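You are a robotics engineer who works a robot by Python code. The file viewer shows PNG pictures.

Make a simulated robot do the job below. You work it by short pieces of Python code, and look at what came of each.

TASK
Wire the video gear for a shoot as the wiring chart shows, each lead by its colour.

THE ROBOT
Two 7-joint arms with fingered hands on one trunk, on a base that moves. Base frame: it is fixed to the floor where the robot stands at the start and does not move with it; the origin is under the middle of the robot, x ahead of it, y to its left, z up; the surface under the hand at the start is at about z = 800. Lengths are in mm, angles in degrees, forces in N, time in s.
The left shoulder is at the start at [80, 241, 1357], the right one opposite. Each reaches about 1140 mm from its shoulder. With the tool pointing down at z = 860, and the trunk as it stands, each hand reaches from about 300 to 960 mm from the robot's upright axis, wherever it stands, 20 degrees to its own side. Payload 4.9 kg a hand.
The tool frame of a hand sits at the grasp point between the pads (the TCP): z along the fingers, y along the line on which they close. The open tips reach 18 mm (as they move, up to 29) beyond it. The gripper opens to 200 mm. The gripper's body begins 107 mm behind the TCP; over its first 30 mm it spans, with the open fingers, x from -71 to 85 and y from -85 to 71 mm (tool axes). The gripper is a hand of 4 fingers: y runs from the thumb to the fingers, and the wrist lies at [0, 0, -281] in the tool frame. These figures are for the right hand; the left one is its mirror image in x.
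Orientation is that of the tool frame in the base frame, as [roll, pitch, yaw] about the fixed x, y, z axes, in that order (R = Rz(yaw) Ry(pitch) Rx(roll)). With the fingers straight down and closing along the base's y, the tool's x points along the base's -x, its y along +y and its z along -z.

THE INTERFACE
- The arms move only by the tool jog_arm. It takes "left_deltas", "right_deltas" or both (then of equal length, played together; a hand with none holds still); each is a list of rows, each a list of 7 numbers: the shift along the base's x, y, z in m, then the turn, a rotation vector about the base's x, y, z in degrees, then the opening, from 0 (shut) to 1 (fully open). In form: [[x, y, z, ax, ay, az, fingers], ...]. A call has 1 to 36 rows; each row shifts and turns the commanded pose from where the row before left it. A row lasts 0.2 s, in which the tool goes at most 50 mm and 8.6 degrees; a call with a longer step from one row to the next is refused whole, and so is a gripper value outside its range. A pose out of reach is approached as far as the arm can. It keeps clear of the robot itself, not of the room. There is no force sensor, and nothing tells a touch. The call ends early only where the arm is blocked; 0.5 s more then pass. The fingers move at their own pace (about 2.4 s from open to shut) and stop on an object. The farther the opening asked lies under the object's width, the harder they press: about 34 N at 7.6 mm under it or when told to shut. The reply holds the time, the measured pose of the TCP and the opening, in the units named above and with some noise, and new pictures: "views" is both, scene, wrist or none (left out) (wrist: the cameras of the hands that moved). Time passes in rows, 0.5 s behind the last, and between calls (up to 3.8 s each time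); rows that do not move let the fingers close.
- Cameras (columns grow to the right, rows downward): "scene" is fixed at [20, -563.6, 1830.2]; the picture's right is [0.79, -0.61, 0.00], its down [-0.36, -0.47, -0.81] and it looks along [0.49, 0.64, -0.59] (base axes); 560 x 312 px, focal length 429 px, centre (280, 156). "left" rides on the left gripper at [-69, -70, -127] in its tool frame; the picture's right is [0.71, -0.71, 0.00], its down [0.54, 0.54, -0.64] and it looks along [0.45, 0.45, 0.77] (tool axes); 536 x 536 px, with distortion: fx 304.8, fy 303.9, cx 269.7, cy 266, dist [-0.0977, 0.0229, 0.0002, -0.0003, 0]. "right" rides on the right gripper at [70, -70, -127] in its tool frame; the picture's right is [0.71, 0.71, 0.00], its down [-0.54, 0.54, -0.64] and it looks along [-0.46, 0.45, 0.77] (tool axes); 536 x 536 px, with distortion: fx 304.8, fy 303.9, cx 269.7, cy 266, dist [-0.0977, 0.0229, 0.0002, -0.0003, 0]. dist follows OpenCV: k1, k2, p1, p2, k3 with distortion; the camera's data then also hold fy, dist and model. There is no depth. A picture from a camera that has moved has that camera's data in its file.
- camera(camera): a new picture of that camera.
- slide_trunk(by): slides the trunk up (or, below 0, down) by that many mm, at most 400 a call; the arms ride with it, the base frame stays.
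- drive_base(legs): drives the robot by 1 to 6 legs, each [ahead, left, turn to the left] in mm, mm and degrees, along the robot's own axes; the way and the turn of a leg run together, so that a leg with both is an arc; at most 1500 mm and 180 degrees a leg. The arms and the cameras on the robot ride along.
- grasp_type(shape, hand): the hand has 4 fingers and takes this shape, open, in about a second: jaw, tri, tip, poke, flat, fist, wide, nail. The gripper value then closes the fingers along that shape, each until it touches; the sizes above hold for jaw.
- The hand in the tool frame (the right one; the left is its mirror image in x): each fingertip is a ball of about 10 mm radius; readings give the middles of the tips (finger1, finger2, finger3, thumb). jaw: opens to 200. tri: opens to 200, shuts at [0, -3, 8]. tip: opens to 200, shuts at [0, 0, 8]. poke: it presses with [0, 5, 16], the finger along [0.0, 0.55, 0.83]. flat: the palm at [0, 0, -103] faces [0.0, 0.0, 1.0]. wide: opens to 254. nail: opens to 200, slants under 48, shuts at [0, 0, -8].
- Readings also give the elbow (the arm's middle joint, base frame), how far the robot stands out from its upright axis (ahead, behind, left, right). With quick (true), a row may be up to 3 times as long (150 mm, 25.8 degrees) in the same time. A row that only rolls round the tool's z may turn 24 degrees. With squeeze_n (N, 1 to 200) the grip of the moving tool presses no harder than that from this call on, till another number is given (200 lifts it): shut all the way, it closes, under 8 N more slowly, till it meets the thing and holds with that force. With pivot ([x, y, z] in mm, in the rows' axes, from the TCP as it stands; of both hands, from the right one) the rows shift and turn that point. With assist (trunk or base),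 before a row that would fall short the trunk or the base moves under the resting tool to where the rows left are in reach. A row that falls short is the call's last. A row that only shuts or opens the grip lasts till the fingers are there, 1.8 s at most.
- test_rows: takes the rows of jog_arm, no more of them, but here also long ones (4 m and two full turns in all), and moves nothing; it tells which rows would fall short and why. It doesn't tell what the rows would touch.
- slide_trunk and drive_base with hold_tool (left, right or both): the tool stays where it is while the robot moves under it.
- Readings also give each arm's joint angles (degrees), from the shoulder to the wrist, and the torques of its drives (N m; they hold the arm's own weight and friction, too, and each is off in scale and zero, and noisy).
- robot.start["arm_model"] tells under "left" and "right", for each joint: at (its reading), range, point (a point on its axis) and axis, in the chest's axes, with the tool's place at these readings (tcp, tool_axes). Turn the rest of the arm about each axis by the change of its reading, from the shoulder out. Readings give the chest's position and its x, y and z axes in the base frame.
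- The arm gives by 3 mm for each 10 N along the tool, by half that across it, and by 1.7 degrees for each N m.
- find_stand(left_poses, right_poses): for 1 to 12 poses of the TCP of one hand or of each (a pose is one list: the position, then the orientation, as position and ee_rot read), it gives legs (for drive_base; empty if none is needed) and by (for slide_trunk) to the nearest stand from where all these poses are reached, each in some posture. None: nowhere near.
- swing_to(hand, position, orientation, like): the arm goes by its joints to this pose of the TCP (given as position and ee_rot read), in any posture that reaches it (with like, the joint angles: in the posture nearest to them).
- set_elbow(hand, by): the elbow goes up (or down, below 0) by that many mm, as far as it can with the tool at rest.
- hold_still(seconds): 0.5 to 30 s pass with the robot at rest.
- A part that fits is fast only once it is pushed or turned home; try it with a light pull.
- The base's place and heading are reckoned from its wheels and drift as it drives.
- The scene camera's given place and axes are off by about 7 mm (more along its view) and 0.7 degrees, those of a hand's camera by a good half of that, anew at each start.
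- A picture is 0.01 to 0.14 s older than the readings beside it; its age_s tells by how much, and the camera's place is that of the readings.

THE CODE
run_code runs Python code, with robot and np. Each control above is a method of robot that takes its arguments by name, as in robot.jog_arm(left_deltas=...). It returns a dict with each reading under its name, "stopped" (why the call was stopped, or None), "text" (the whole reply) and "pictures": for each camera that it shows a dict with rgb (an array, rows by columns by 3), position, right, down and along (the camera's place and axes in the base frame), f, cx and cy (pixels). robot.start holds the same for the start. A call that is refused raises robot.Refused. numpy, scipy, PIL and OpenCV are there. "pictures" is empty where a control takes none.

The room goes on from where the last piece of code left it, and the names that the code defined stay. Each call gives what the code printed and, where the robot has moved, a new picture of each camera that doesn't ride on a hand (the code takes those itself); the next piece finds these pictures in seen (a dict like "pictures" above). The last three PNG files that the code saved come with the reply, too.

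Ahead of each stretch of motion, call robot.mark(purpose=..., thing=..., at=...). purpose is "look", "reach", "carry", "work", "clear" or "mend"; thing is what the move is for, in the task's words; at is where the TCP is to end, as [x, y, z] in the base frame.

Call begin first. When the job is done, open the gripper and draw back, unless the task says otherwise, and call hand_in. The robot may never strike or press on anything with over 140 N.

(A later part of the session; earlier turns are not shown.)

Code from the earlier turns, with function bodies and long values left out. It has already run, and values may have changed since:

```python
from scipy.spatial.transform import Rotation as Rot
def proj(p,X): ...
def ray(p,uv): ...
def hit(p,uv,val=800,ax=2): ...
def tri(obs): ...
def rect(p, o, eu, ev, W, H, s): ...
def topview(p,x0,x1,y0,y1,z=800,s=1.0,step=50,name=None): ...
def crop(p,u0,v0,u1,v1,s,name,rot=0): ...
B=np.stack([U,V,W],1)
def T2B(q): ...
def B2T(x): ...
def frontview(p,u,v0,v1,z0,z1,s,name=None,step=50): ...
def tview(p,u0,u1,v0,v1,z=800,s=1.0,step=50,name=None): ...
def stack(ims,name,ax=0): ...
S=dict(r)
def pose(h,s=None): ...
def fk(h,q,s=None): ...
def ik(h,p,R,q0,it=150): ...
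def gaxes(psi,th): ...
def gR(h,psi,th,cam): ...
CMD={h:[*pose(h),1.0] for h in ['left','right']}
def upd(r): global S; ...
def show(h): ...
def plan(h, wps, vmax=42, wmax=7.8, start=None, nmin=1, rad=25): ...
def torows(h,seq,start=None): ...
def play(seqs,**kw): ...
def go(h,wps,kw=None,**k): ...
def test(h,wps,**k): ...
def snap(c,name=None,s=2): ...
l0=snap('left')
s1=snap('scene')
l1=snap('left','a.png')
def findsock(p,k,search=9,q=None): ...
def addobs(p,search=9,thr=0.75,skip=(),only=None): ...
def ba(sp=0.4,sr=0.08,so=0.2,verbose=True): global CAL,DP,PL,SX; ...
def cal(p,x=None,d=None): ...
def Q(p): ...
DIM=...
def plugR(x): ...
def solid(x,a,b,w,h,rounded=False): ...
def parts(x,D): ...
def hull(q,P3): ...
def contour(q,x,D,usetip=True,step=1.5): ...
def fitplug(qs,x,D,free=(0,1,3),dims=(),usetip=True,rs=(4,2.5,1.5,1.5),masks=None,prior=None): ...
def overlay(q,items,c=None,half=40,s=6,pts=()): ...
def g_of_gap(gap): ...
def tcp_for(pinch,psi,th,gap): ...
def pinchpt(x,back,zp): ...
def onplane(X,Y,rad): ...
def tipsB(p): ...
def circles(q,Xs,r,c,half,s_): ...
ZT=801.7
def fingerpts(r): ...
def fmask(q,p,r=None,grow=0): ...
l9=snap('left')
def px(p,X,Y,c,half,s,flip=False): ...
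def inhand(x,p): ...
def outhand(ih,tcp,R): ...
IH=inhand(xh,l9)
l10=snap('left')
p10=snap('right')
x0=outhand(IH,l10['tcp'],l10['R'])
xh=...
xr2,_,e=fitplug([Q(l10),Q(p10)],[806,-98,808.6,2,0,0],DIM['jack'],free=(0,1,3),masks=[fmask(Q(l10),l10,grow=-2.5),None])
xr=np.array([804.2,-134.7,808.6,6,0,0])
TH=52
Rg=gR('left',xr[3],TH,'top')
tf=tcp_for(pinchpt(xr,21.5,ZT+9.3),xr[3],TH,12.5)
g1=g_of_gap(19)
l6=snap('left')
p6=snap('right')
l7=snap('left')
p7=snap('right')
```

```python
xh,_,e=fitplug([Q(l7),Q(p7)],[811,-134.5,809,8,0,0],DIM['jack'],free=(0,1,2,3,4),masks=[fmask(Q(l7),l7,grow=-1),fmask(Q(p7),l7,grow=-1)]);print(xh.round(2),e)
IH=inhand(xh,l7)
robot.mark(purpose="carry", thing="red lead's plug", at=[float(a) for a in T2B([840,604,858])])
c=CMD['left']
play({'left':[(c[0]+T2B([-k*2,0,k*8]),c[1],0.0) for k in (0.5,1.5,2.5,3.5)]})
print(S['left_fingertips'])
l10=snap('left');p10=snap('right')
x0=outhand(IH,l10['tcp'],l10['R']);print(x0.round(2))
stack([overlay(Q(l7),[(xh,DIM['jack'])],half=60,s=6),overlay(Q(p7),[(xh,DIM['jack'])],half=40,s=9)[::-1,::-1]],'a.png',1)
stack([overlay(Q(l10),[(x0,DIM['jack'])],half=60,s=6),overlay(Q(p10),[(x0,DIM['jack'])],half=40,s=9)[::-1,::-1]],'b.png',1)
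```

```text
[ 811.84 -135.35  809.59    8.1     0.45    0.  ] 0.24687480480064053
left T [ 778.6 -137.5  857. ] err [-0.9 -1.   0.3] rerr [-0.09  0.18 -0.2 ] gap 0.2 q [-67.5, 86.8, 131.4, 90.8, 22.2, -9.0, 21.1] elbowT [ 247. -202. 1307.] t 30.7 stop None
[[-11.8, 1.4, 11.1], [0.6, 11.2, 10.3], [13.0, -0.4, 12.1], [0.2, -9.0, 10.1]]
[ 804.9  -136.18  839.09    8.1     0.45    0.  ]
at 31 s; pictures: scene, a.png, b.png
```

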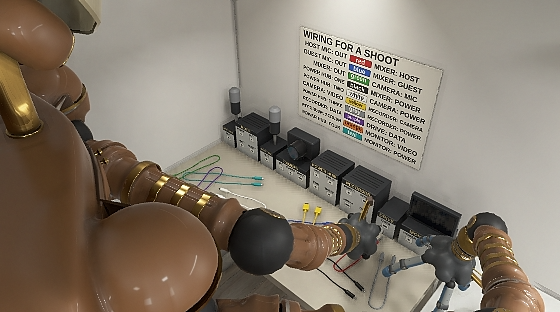

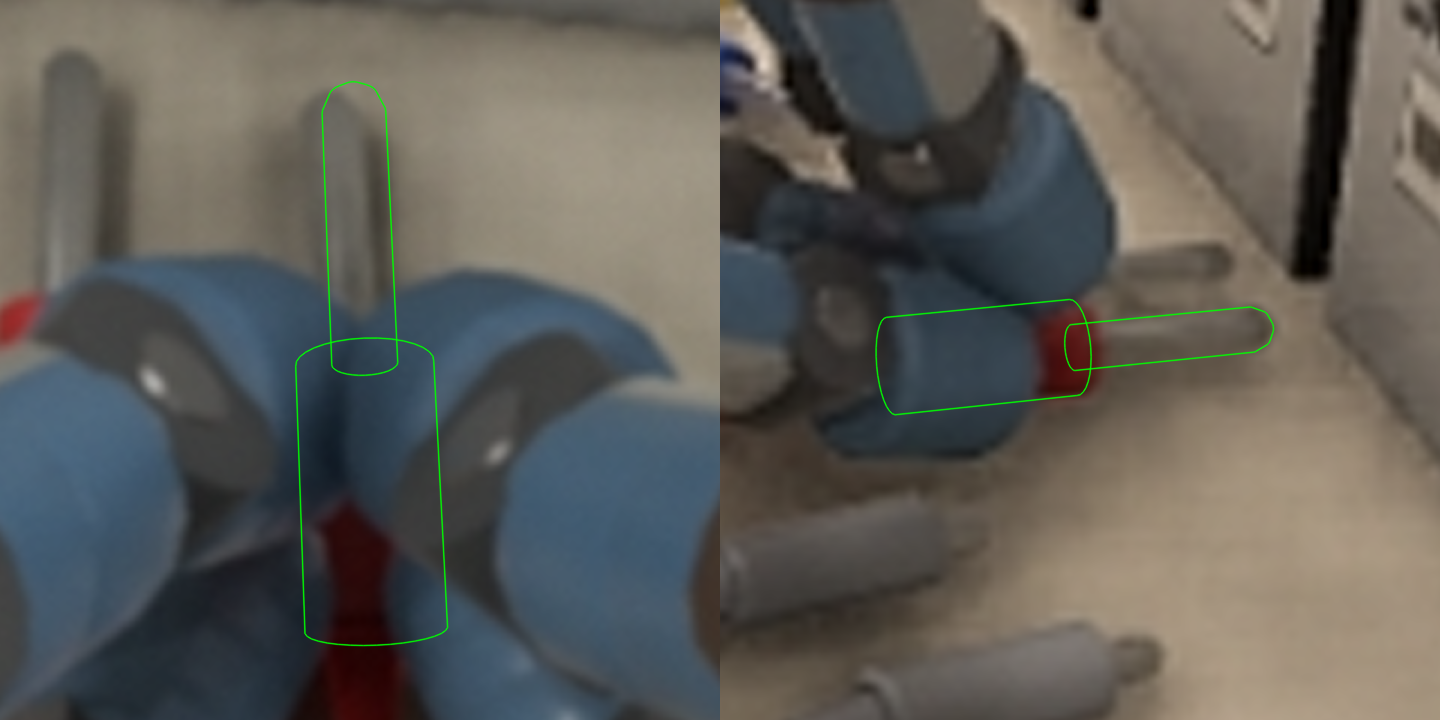

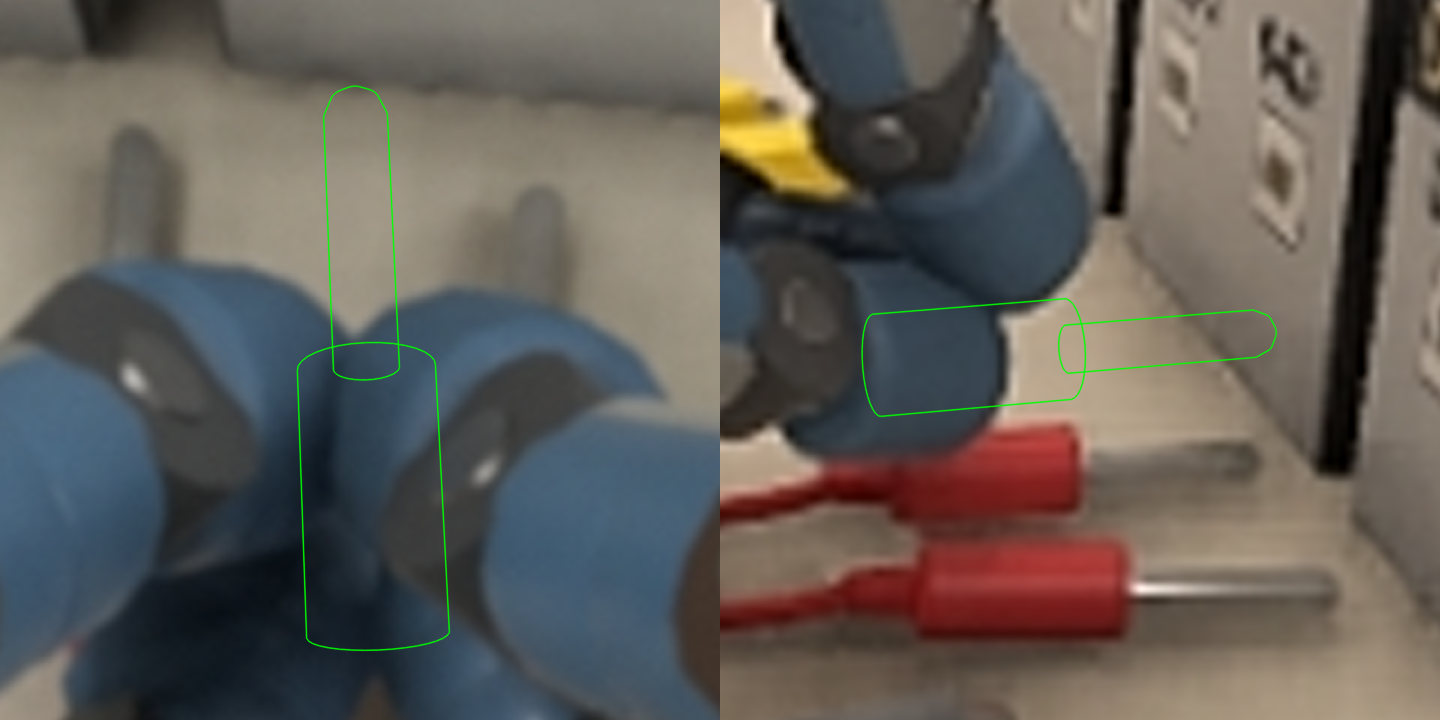

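```python
def guess(qs,uvs_tip,uvs_front,D):
    z=ZT+(D['H'] or D['W'])/2
    a=np.mean([B2T(hit(q,uv,z)) for q,uv in zip(qs,uvs_tip)],0); b=np.mean([B2T(hit(q,uv,z)) for q,uv in zip(qs,uvs_front)],0)
    return np.r_[b,np.degrees(np.arctan2(a[1]-b[1],a[0]-b[0])),0,0]
c1=proj(Q(l10),T2B(x0[:3]));c2=proj(Q(p10),T2B(x0[:3]))
Xt,e=tri([(Q(l10),px(l10,540,186,c1,60,6)),(Q(p10),px(p10,1336-720,584,c2,40,9,True))]);print(B2T(Xt),e)
xr,_,e=fitplug([Q(l10),Q(p10)],np.r_[B2T(Xt)[:2]-[30.3,0],808.6,0,0,0],DIM['jack'],free=(0,1,3),masks=[fmask(Q(l10),l10,grow=-1),None]);print(xr.round(2),e)
stack([overlay(Q(l10),[(xr,DIM['jack'])],half=60,s=6),overlay(Q(p10),[(xr,DIM['jack'])],half=40,s=9)[::-1,::-1]],'a.png',1)
crop(l10,100,100,436,436,3,'b.png')
```

```text
[ 840.85785927 -152.88667589  810.19325194] [array([-0. ,  0.1]), array([-0.1,  0. ])]
[ 811.32 -149.56  808.6    -7.35    0.      0.  ] 0.2724080037284957
at 31 s; pictures: a.png, b.png
```

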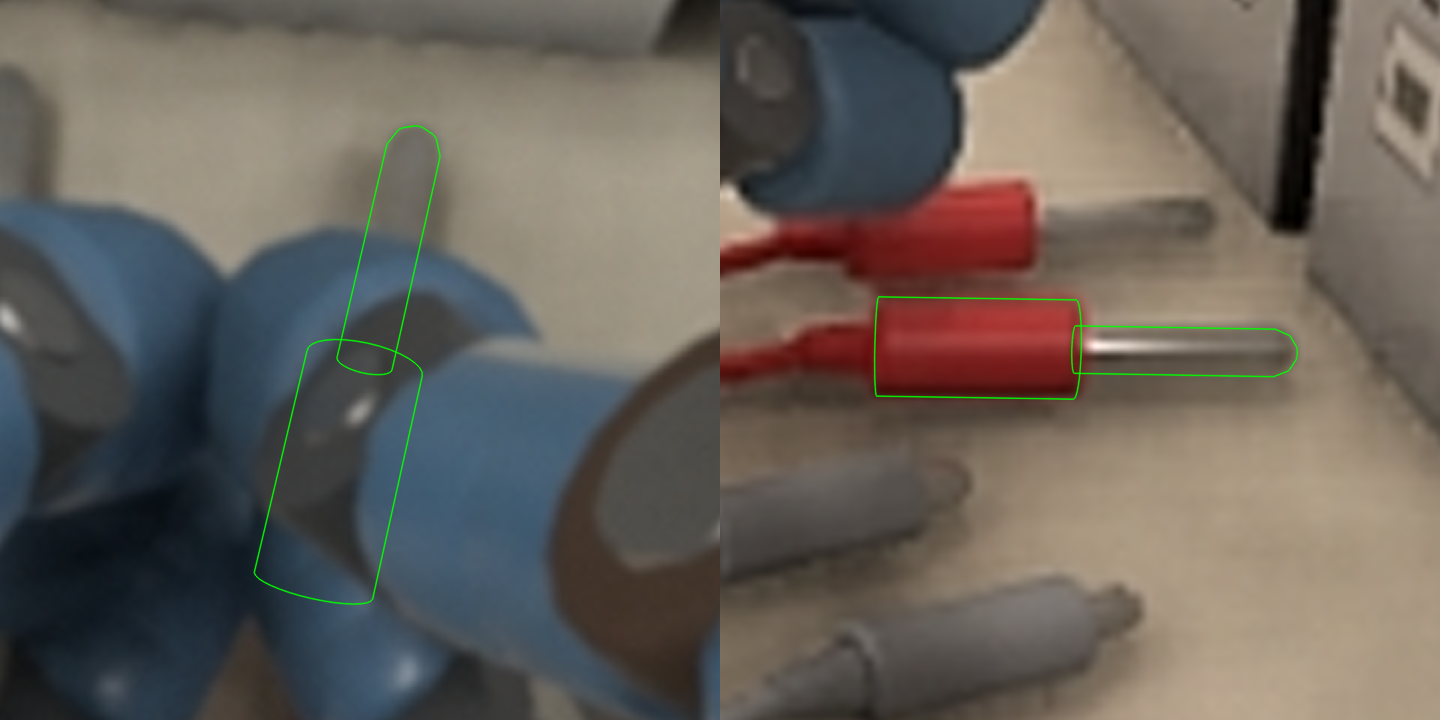

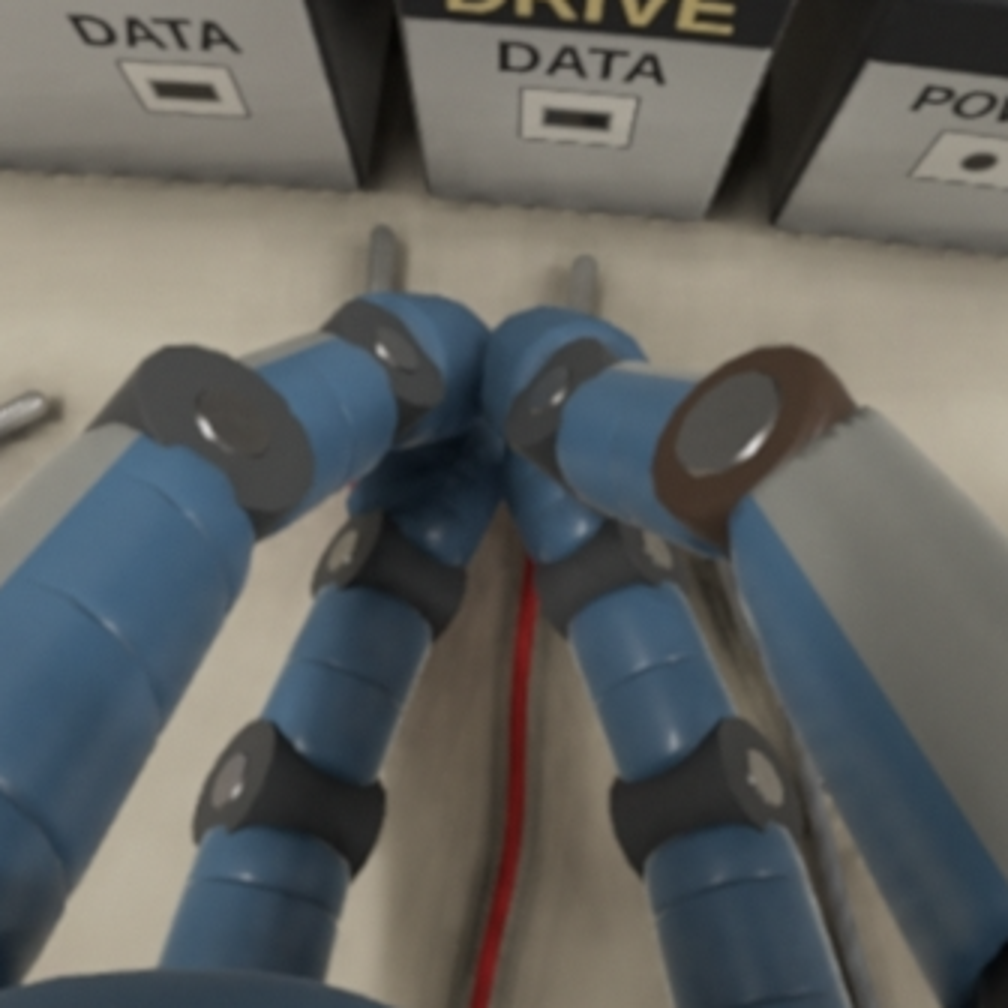

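```python
TH=50
Rg=gR('left',xr[3],TH,'top')
tf=tcp_for(pinchpt(xr,22,ZT+9.3),xr[3],TH,11.0)
robot.mark(purpose="mend", thing="red lead's plug", at=[float(a) for a in tf])
g1=g_of_gap(20)
seq=plan('left',[(tf+T2B([-2,0,20]),Rg,None)],nmin=3)
play({'left':[(a,b,g1) for a,b,_ in seq]+[(tf+T2B([0,0,9]),Rg,g1),(tf+T2B([0,0,2.0]),Rg,g1)]},squeeze_n=200)
print(S['left_fingertips'])
l6=snap('left');p6=snap('right'); print(B2T(tipsB(l6)).round(1))
A=[overlay(l6,[],c=(268,235),half=65,s=4)];Bb=[overlay(p6,[],c=(250,315),half=52,s=5)[::-1,::-1]]
for k in range(2):
    play({'left':[(tf,Rg,0.0)]*(2 if k==0 else 3)})
    print(S['left_fingertips'])
    l7=snap('left'); p7=snap('right'); print(B2T(tipsB(l7)).round(1))
    A.append(overlay(l7,[],c=(268,235),half=65,s=4));Bb.append(overlay(p7,[],c=(250,315),half=52,s=5)[::-1,::-1])
stack([np.concatenate(A,1),np.concatenate(Bb,1)],'a.png')
```

```text
left T [ 792.9 -146.5  831.5] err [-0.4  0.7  1.5] rerr [0.23 0.27 0.11] gap 35.8 q [-59.3, 88.6, 138.0, 90.0, 11.8, -22.6, 14.3] elbowT [ 305. -185. 1323.] t 32.6 stop None
[[-27.6, -0.3, 8.5], [-1.0, 26.0, 6.1], [28.4, 0.1, 8.3], [0.4, -28.0, 7.6]]
[[ 814.5 -129.8  841.1]
 [ 788.6 -126.7  814.1]
 [ 783.8 -165.4  810.7]
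 [ 808.7 -168.8  841.4]]
left T [ 791.7 -145.8  826.2] err [-1.6  1.4 -1.8] rerr [ 0.18  0.2  -0.15] gap 14.1 q [-59.4, 88.2, 138.0, 89.8, 12.0, -22.7, 14.3] elbowT [ 304. -184. 1319.] t 33.6 stop None
[[-18.0, 1.0, 8.4], [-1.7, 17.7, 9.0], [20.3, -1.6, 8.5], [-0.1, -16.8, 7.9]]
[[ 807.5 -134.3  830. ]
 [ 793.1 -132.1  811.8]
 [ 787.7 -160.8  810.6]
 [ 803.8 -159.3  830.2]]
left T [ 791.1 -146.1  827.7] err [-2.2  1.2 -0.3] rerr [ 0.33  0.08 -0.05] gap 0.0 q [-59.3, 88.2, 137.9, 89.7, 12.0, -22.7, 14.3] elbowT [ 303. -186. 1319.] t 35.0 stop None
[[-8.8, 3.6, 13.1], [-3.5, 19.5, 8.3], [13.6, 0.1, 12.0], [-0.9, -6.4, 12.1]]
[[ 804.5 -138.9  822.1]
 [ 792.2 -129.8  813.8]
 [ 792.8 -155.8  812.5]
 [ 803.1 -151.5  823.8]]
at 35 s; pictures: scene, a.png
```

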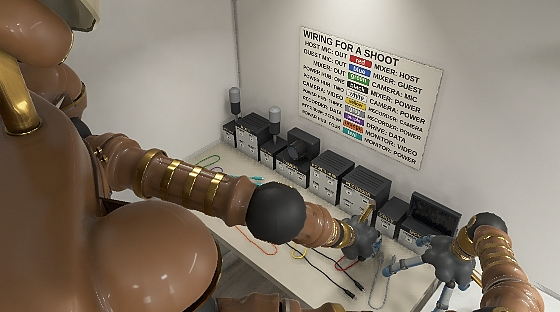

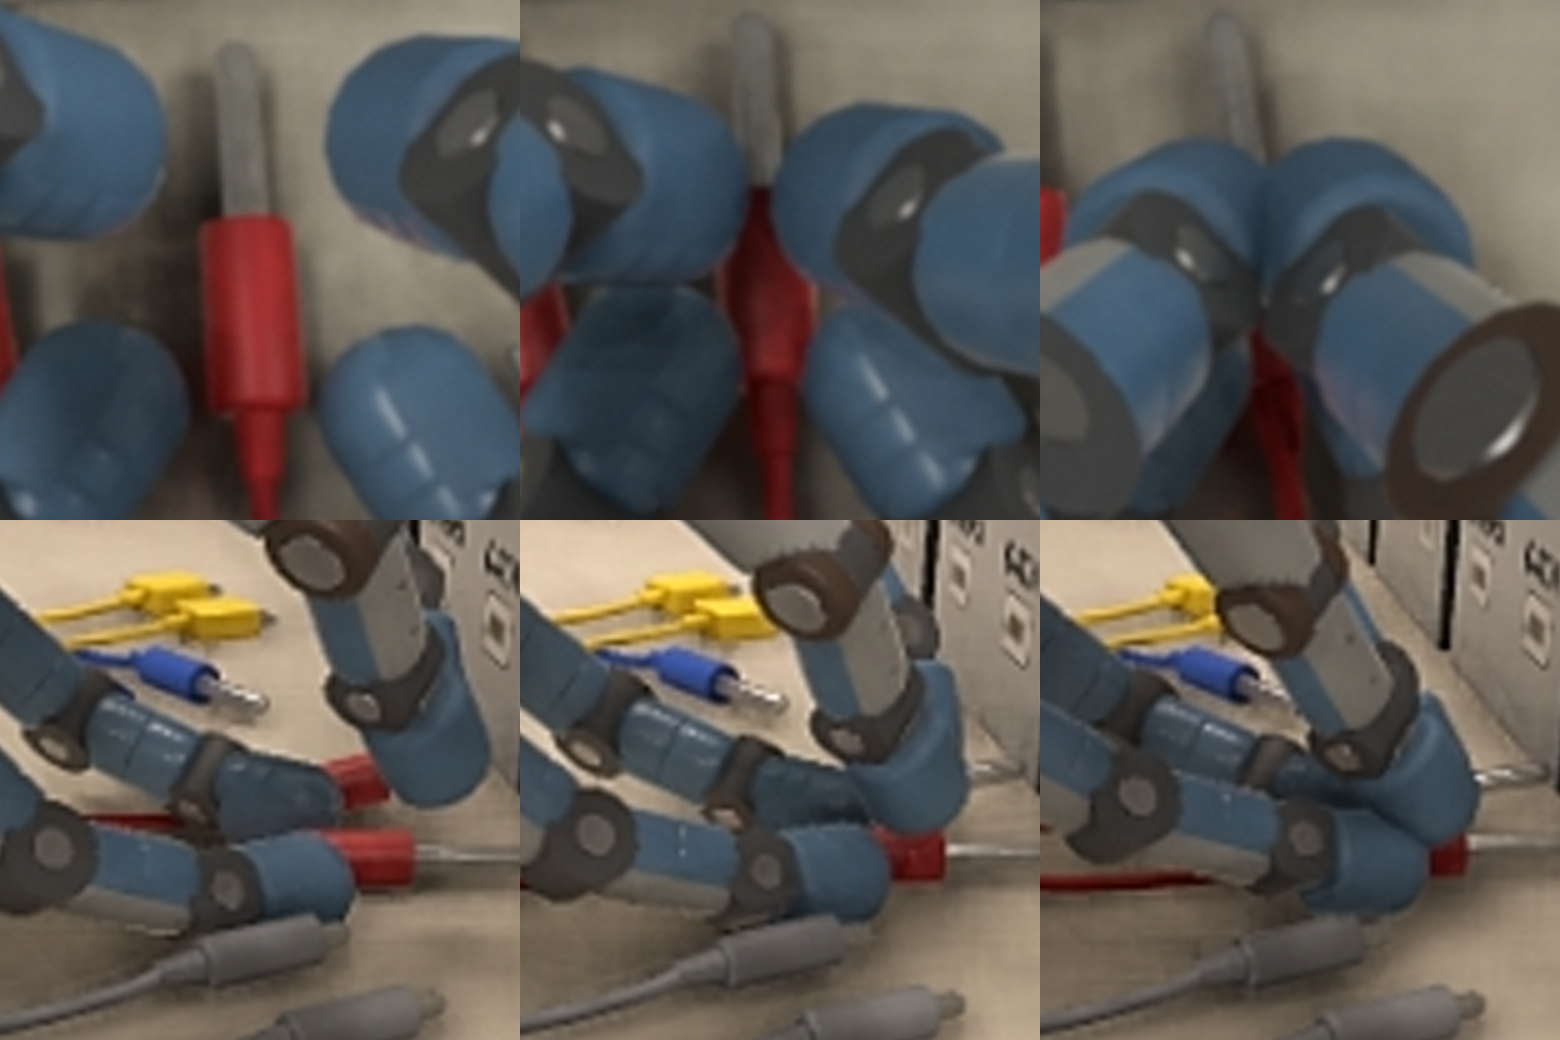

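```python
A=[];Bb=[]
def obs2():
    global l7,p7
    print(S['left_fingertips'])
    l7=snap('left'); p7=snap('right'); print(B2T(tipsB(l7)).round(1))
    A.append(overlay(l7,[],c=(268,235),half=65,s=4));Bb.append(overlay(p7,[],c=(245,320),half=52,s=5)[::-1,::-1])
play({'left':[(tf,Rg,0.07)]*3}); obs2()
play({'left':[(tf+T2B([-1,0,4]),Rg,0.07),(tf+T2B([-2,0,10]),Rg,0.07)]}); obs2()
play({'left':[(tf+T2B([-4,0,18]),Rg,0.07),(tf+T2B([-6,0,26]),Rg,0.07)]}); obs2()
stack([np.concatenate(A,1),np.concatenate(Bb,1)],'a.png')
```

```text
left T [ 792.3 -146.4  828.2] err [-1.   0.8  0.2] rerr [0.2  0.08 0.  ] gap 14.4 q [-59.3, 88.1, 137.9, 89.7, 12.1, -22.8, 14.3] elbowT [ 303. -183. 1319.] t 39.0 stop None
[[-16.9, -0.3, 7.7], [-1.5, 16.4, 7.3], [16.8, -1.3, 8.5], [-0.5, -15.6, 8.3]]
[[ 807.5 -136.5  832.6]
 [ 792.8 -133.7  815.5]
 [ 790.2 -159.   814.3]
 [ 804.5 -158.8  831.5]]
left T [ 789.9 -146.9  837.6] err [-1.4  0.3 -0.4] rerr [0.2  0.08 0.  ] gap 14.4 q [-59.6, 89.5, 138.0, 91.1, 11.3, -23.1, 14.4] elbowT [ 303. -186. 1329.] t 39.9 stop None
[[-16.9, -0.3, 7.7], [1.9, 20.0, 8.7], [17.6, 1.1, 9.2], [-0.5, -15.6, 8.3]]
[[ 805.  -137.   842. ]
 [ 788.3 -133.7  820.2]
 [ 787.  -158.2  821.5]
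 [ 802.1 -159.2  840.9]]
left T [ 785.7 -145.8  855. ] err [-1.6  1.5  1. ] rerr [0.2  0.08 0.  ] gap 14.4 q [-60.1, 91.6, 138.0, 93.5, 10.2, -23.7, 14.4] elbowT [ 299. -189. 1347.] t 41.0 stop None
[[-16.9, -0.3, 7.7], [-0.4, 17.3, 7.8], [17.2, 0.2, 7.6], [-0.5, -15.6, 8.3]]
[[ 800.8 -135.9  859.4]
 [ 785.5 -133.1  840.9]
 [ 782.  -157.4  840.7]
 [ 797.9 -158.1  858.3]]
at 41 s; pictures: scene, a.png
```

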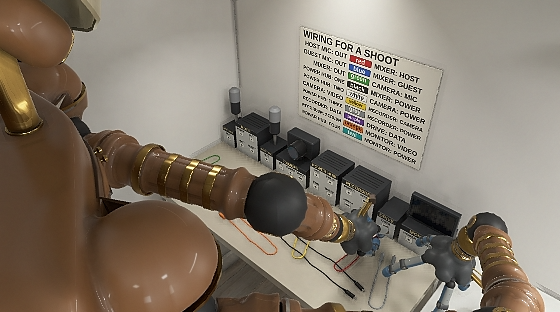

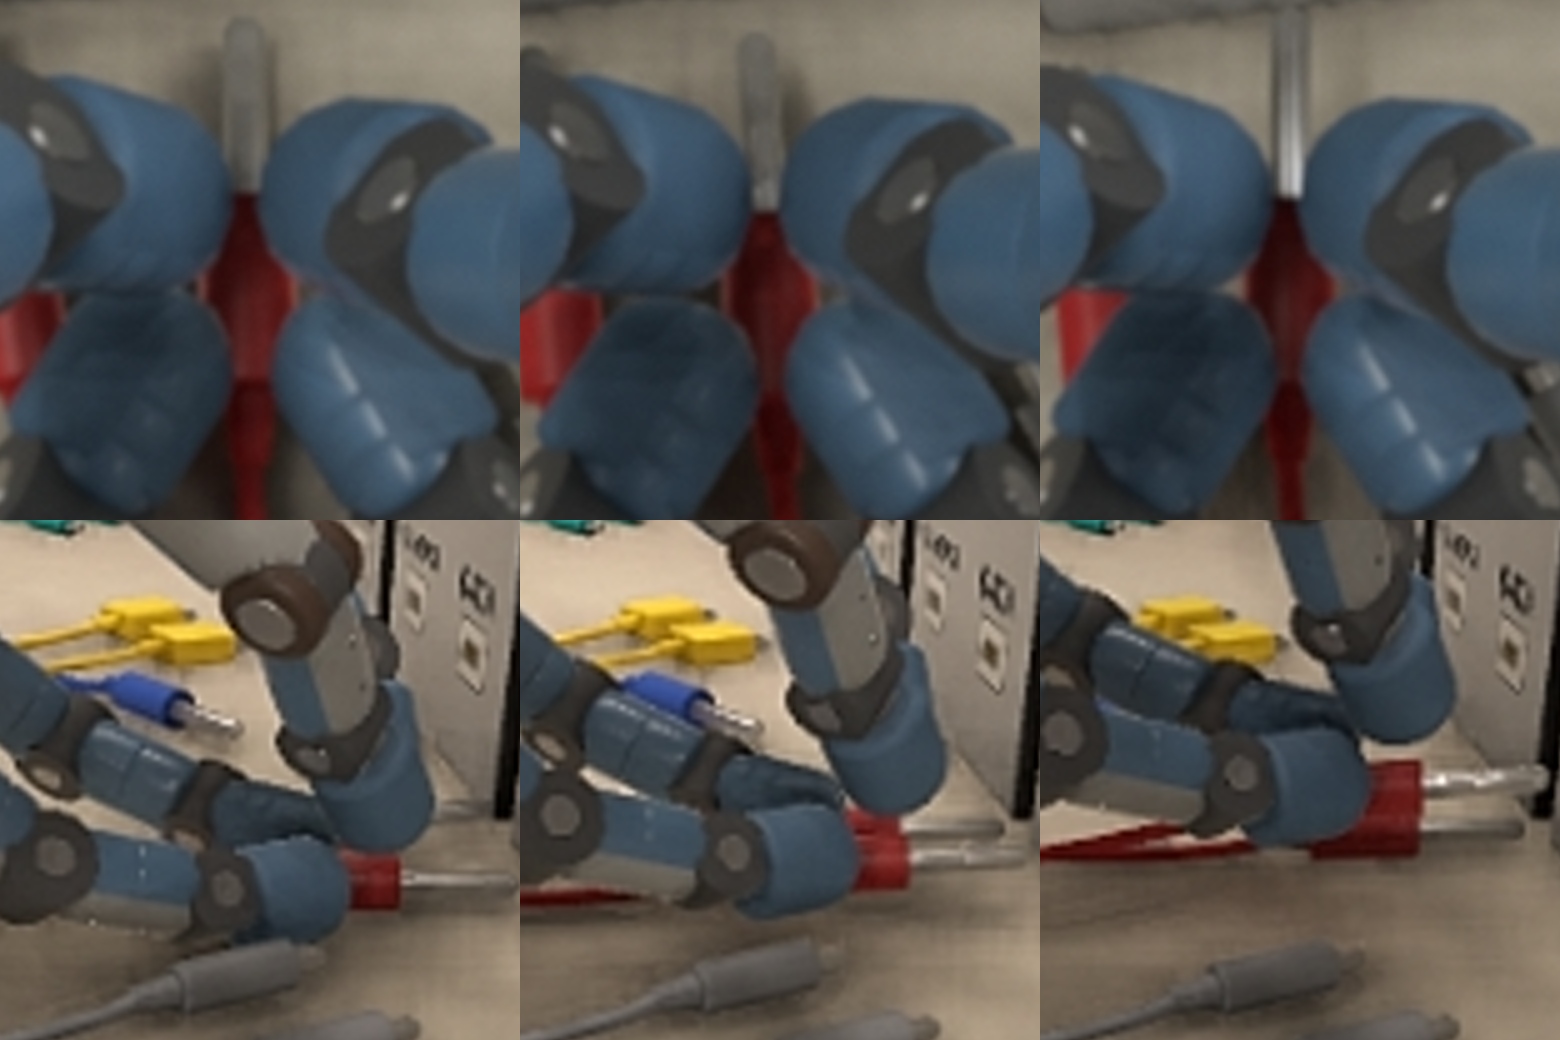

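```python
l11=snap('left');p11=snap('right')
Xt,e=tri([(Q(l7),px(l7,1292-1040,6,(268,235),65,4)),(Q(p7),px(p7,1550-1040,773-520,(245,320),52,5,True))]);print(B2T(Xt),e)
xh,_,e=fitplug([Q(l11),Q(p11)],np.r_[B2T(Xt)-[30,-3,3],-6,6,0],DIM['jack'],free=(0,1,2,3,4),masks=[fmask(Q(l11),l11,grow=-1.5),fmask(Q(p11),l11,grow=-1.5)]);print(xh.round(2),e)
stack([overlay(Q(l11),[(xh,DIM['jack'])],half=60,s=6),overlay(Q(p11),[(xh,DIM['jack'])],half=40,s=9)[::-1,::-1]],'a.png',1)
stack([circles(Q(l11),tipsB(l11),10,(268,235),60,6),circles(Q(p11),tipsB(l11),10,(250,330),40,9)[::-1,::-1]],'b.png',1)
print((tipsB(l11)-T2B(xh[:3]))@plugR(xh))
```

```text
[ 838.75125498 -154.04774197  837.99756949] [array([ 0. , -0.7]), array([ 0.3, -0.1])]
[ 808.15 -150.57  832.4    -8.56   11.86    0.  ] 0.4204266581004112
[[ -3.73734111  13.42172271  28.35131204]
 [-22.68048281  13.93136005  13.42088498]
 [-22.58859545 -10.60720661  13.17531898]
 [ -3.52947666  -8.98609028  27.23028154]]
at 42 s; pictures: a.png, b.png
```

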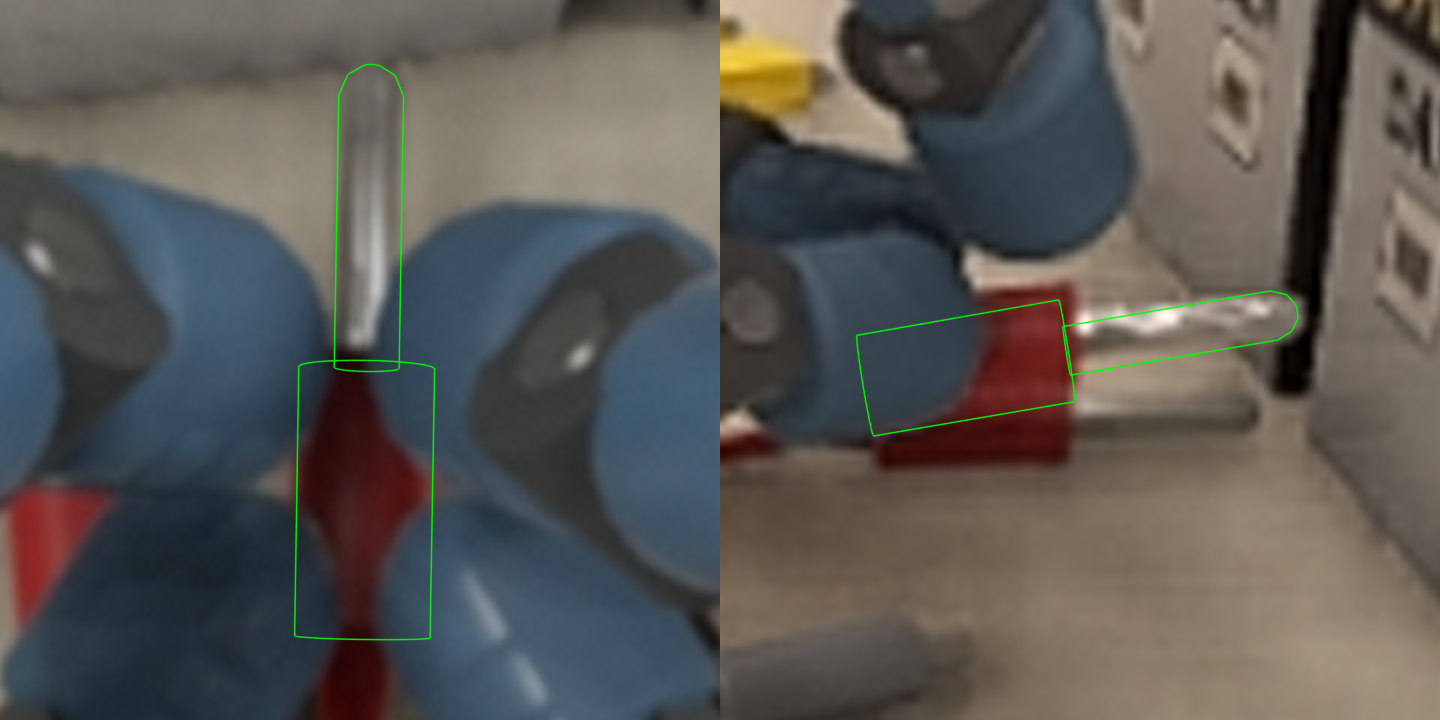

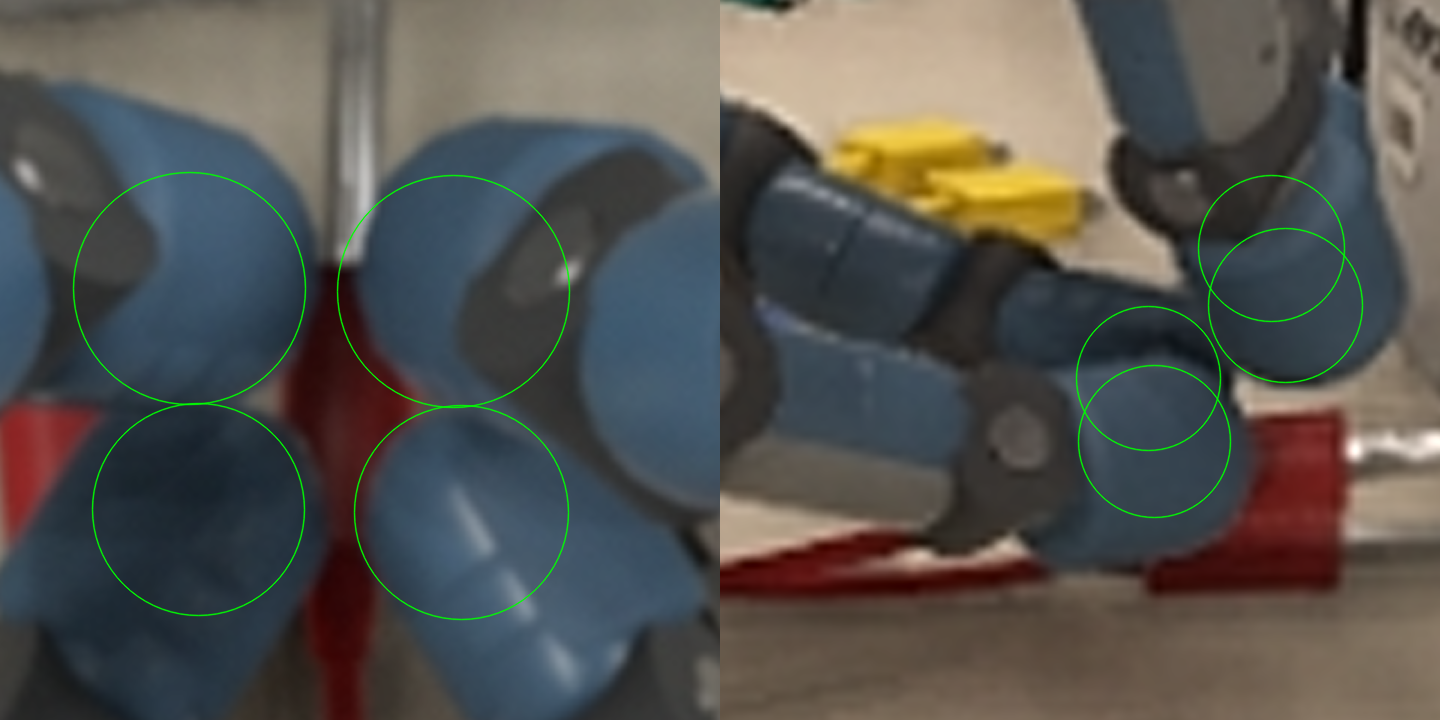

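```python
A=[];Bb=[]
t2=tf+T2B([-6,0,-2.5])
robot.mark(purpose="mend", thing="red lead's plug", at=[float(a) for a in t2])
play({'left':[(t2+T2B([0,0,18]),Rg,0.07),(t2+T2B([0,0,8]),Rg,0.07),(t2+T2B([0,0,2]),Rg,0.07),(t2,Rg,0.07)]}); obs2()
play({'left':[(t2+T2B([0,0,-1]),Rg,0.05)]*3}); obs2()
play({'left':[(t2+T2B([-1,0,5]),Rg,0.05),(t2+T2B([-2,0,13]),Rg,0.05),(t2+T2B([-4,0,21]),Rg,0.05),(t2+T2B([-6,0,31]),Rg,0.05),(t2+T2B([-8,0,41]),Rg,0.05)]}); obs2()
stack([np.concatenate(A,1),np.concatenate(Bb,1)],'a.png')
```

```text
left T [ 786.  -146.5  827.9] err [-1.3  0.7  2.4] rerr [ 0.22 -0.05  0.05] gap 14.5 q [-60.1, 87.9, 137.7, 90.4, 12.3, -23.1, 15.0] elbowT [ 298. -185. 1315.] t 42.8 stop None
[[-16.9, -0.3, 7.7], [-1.7, 15.0, 7.8], [15.4, -1.6, 7.8], [-0.5, -15.6, 8.3]]
[[ 801.1 -136.6  832.3]
 [ 787.5 -134.8  815.7]
 [ 784.2 -158.4  815.4]
 [ 798.2 -158.9  831.2]]
left T [ 786.5 -147.2  826. ] err [-0.8  0.   1.5] rerr [ 0.2   0.08 -0.1 ] gap 12.8 q [-60.1, 87.7, 137.8, 90.2, 12.3, -23.0, 15.0] elbowT [ 301. -184. 1315.] t 43.9 stop None
[[-10.1, 0.2, 3.8], [-4.0, 13.0, 6.3], [11.6, -4.0, 5.9], [0.2, -11.3, 4.9]]
[[ 794.8 -141.   828.9]
 [ 788.8 -135.4  817.1]
 [ 786.1 -158.3  818.1]
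 [ 794.2 -156.4  828.8]]
left T [ 777.1 -147.   865.2] err [-2.2  0.2 -1.3] rerr [ 0.2   0.08 -0.1 ] gap 11.9 q [-61.3, 93.0, 137.8, 95.7, 9.6, -23.9, 15.0] elbowT [ 293. -193. 1357.] t 45.4 stop None
[[-10.6, 0.4, 4.8], [-4.0, 13.0, 6.3], [12.3, -2.6, 7.6], [-0.1, -10.4, 5.9]]
[[ 786.4 -140.4  867.7]
 [ 779.4 -135.2  856.3]
 [ 777.1 -157.6  855. ]
 [ 785.4 -155.5  867.1]]
at 45 s; pictures: scene, a.png
```

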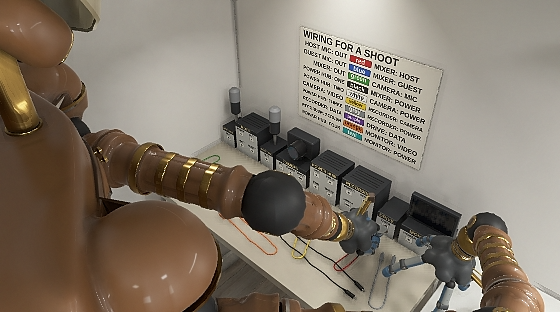

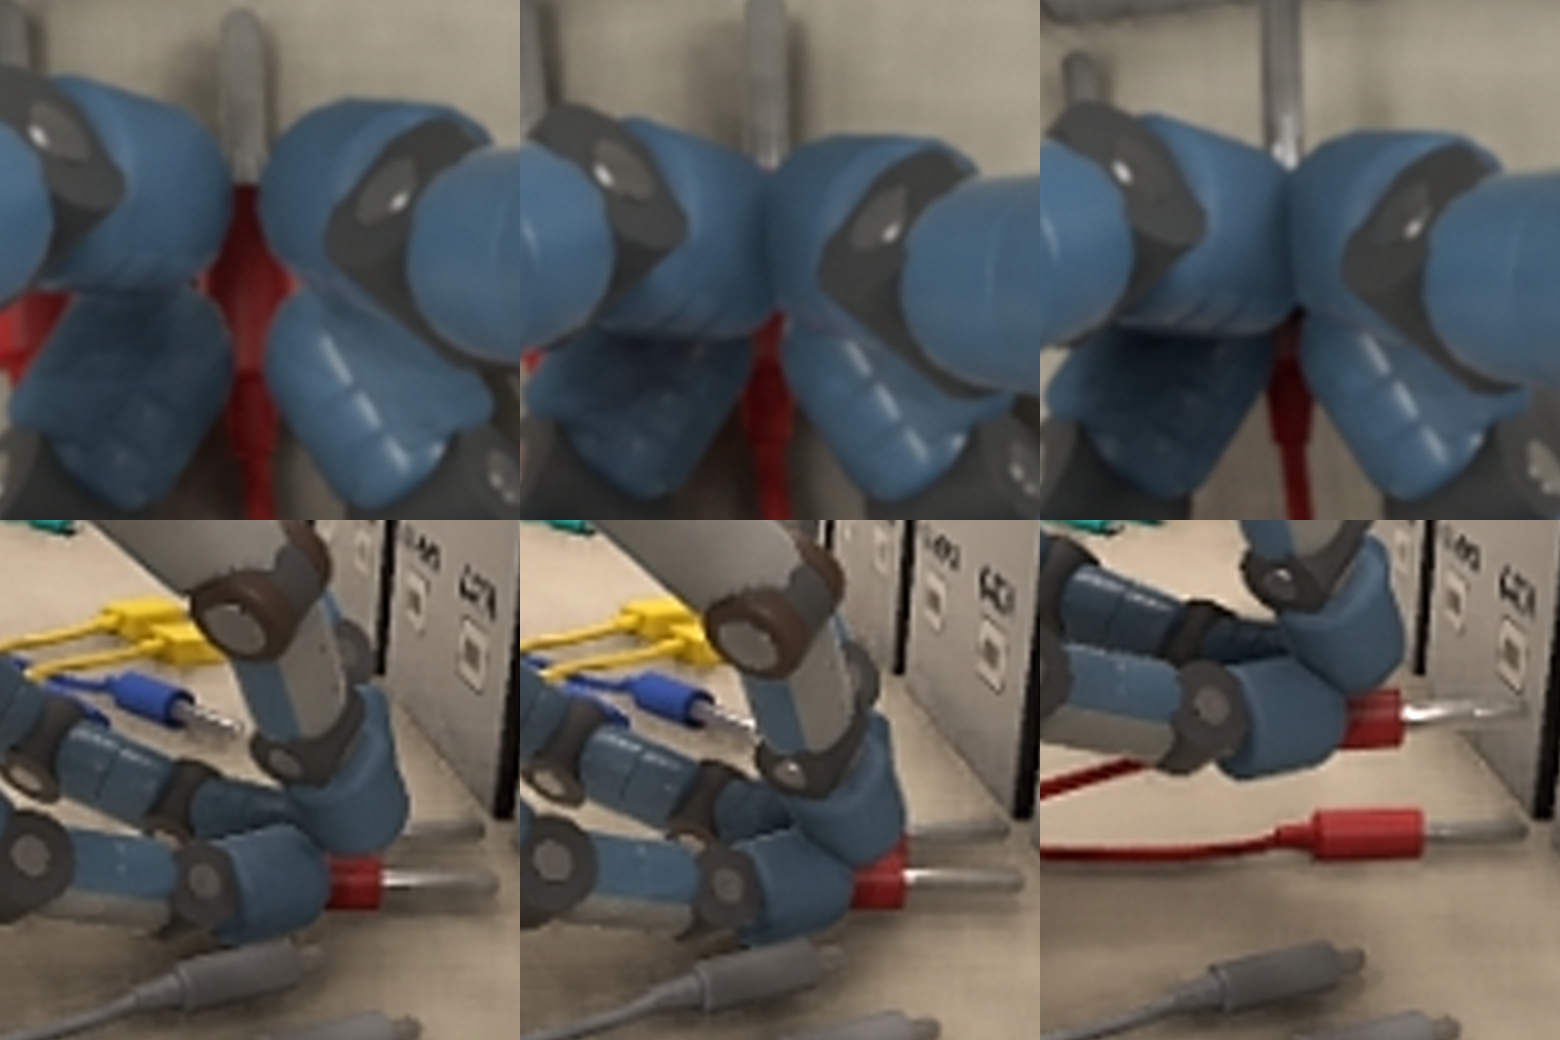

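```python
l12=snap('left');p12=snap('right')
print(B2T(l12['position']),B2T(l7['position']))
xh,_,e=fitplug([Q(l12),Q(p12)],[803,-151,850,-7,2,0],DIM['jack'],free=(0,1,2,3,4),rs=(5,3,2,1.5,1.5),masks=[fmask(Q(l12),l7,grow=-1.5),fmask(Q(p12),l7,grow=-1.5)]);print(xh.round(2),e)
stack([overlay(Q(l12),[(xh,DIM['jack'])],half=60,s=6),overlay(Q(p12),[(xh,DIM['jack'])],half=40,s=9)[::-1,::-1]],'a.png',1)
stack([overlay(Q(l12),[],c=proj(Q(l12),T2B(xh[:3])),half=60,s=6),overlay(Q(p12),[],c=proj(Q(p12),T2B(xh[:3])),half=40,s=9)[::-1,::-1]],'b.png',1)
print((tipsB(l7)-T2B(xh[:3]))@plugR(xh))
```

```text
[ 744.76318677 -143.96654343 1023.5       ] [ 744.76318677 -143.96654343 1023.5       ]
[ 802.5  -150.9   850.72   -5.4    -2.26    0.  ] 0.4988023500008014
[[-17.70143453   8.94849748  16.24420154]
 [-24.68897106  13.49701813   4.62287231]
 [-24.76951806  -9.0653463    3.3293408 ]
 [-17.23948588  -6.13636448  15.66666957]]
at 45 s; pictures: a.png, b.png
```

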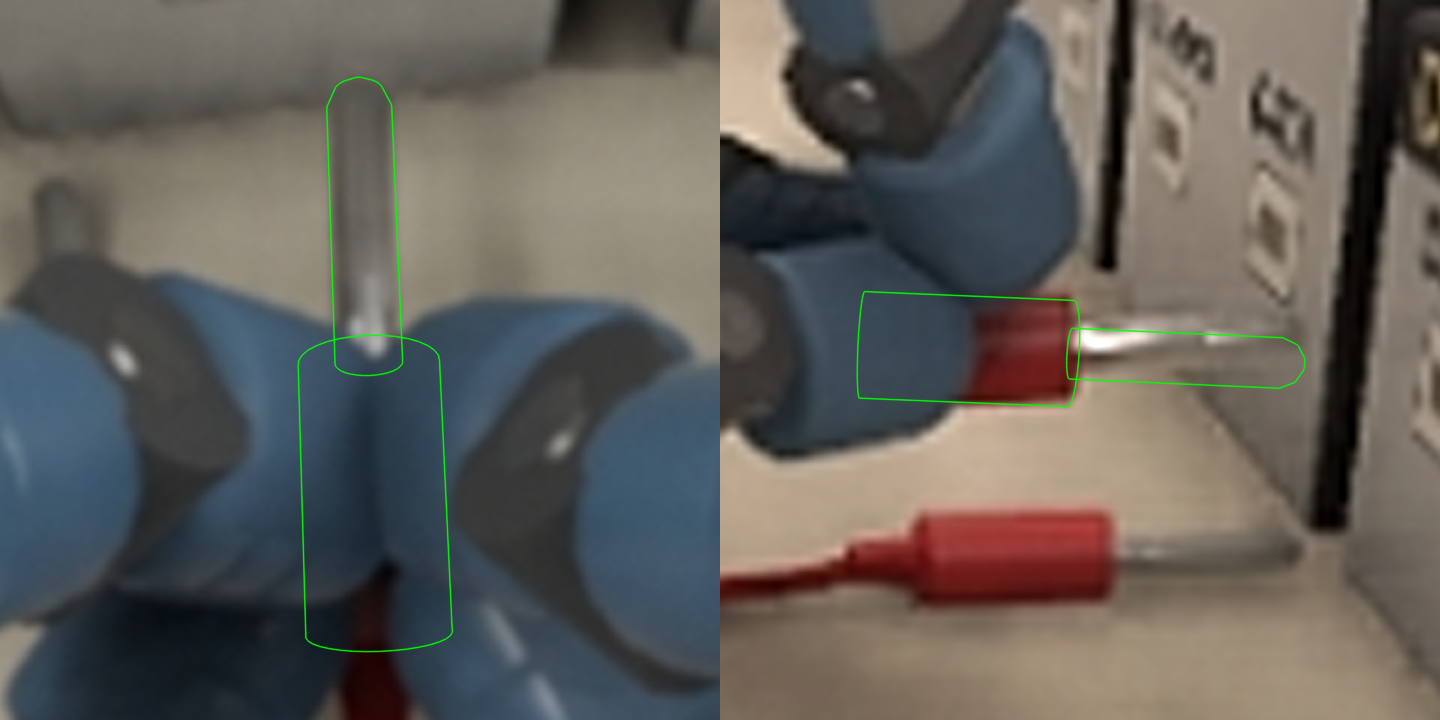

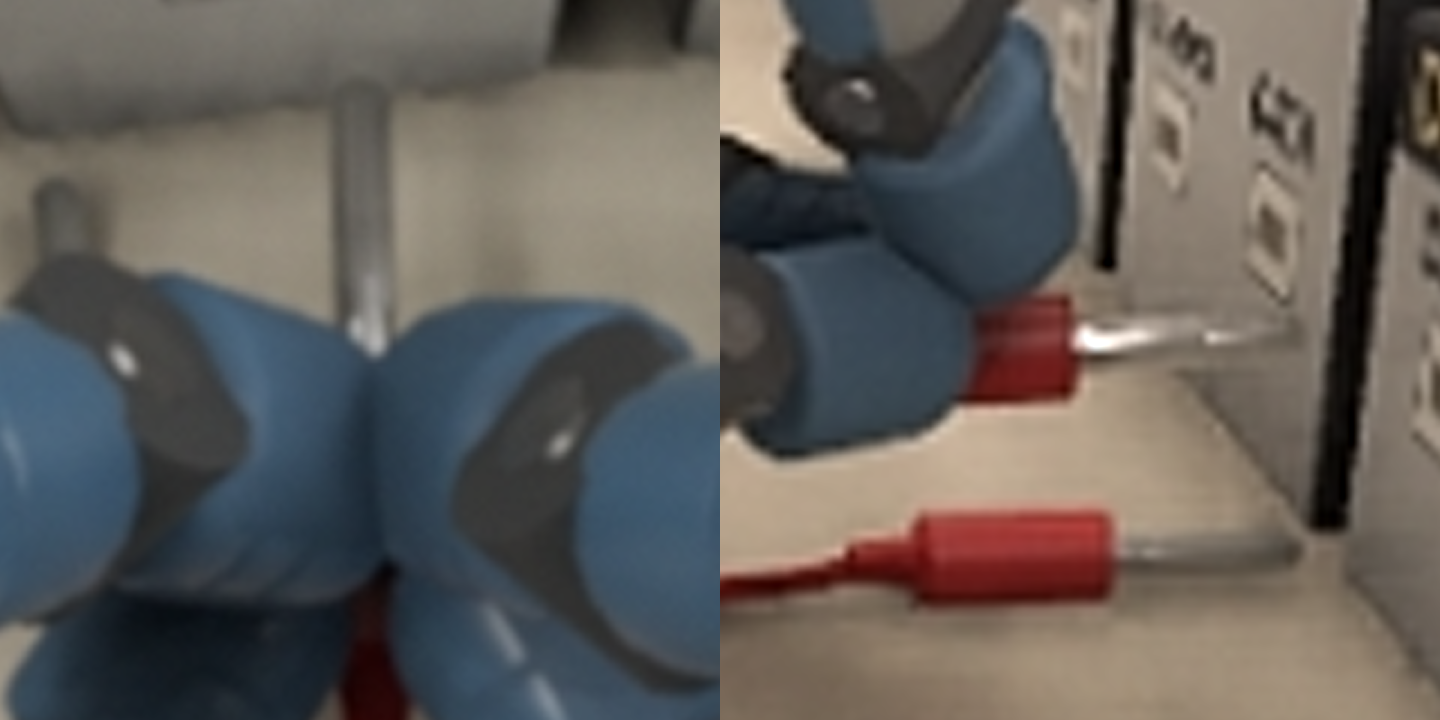

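```python
for uv in [(410,150),(570,265),(735,385),(420,137),(735,367)]: print('floor',B2T(hit(Q(l0),(uv[0]/2,uv[1]/2),0)).round(0))
for uv in [(330,262),(180,180),(465,5)]: print('table',B2T(hit(Q(l0),(uv[0]/2,uv[1]/2),801.5)).round(0))
for uv in [(233,290),(190,850),(218,290),(172,850)]: print('table',B2T(hit(Q(l1),(uv[0]/2,uv[1]/2),801.5)).round(0))
crop(l1,40,20,200,200,6,'a.png'); crop(s1,130,0,290,200,5,'b.png'); tview(Q(l1),500,900,300,720,z=803,s=2.5,name='c.png');
```

```text
floor [537. 688.   0.]
floor [146. 690.   0.]
floor [-358.  683.    0.]
floor [532. 657.   0.]
floor [-323.  650.    0.]
table [491. 645. 802.]
table [627. 652. 802.]
table [488. 420. 802.]
table [855. 646. 802.]
table [494. 645. 802.]
table [855. 657. 802.]
table [493. 656. 802.]
at 45 s; pictures: a.png, b.png, c.png
```

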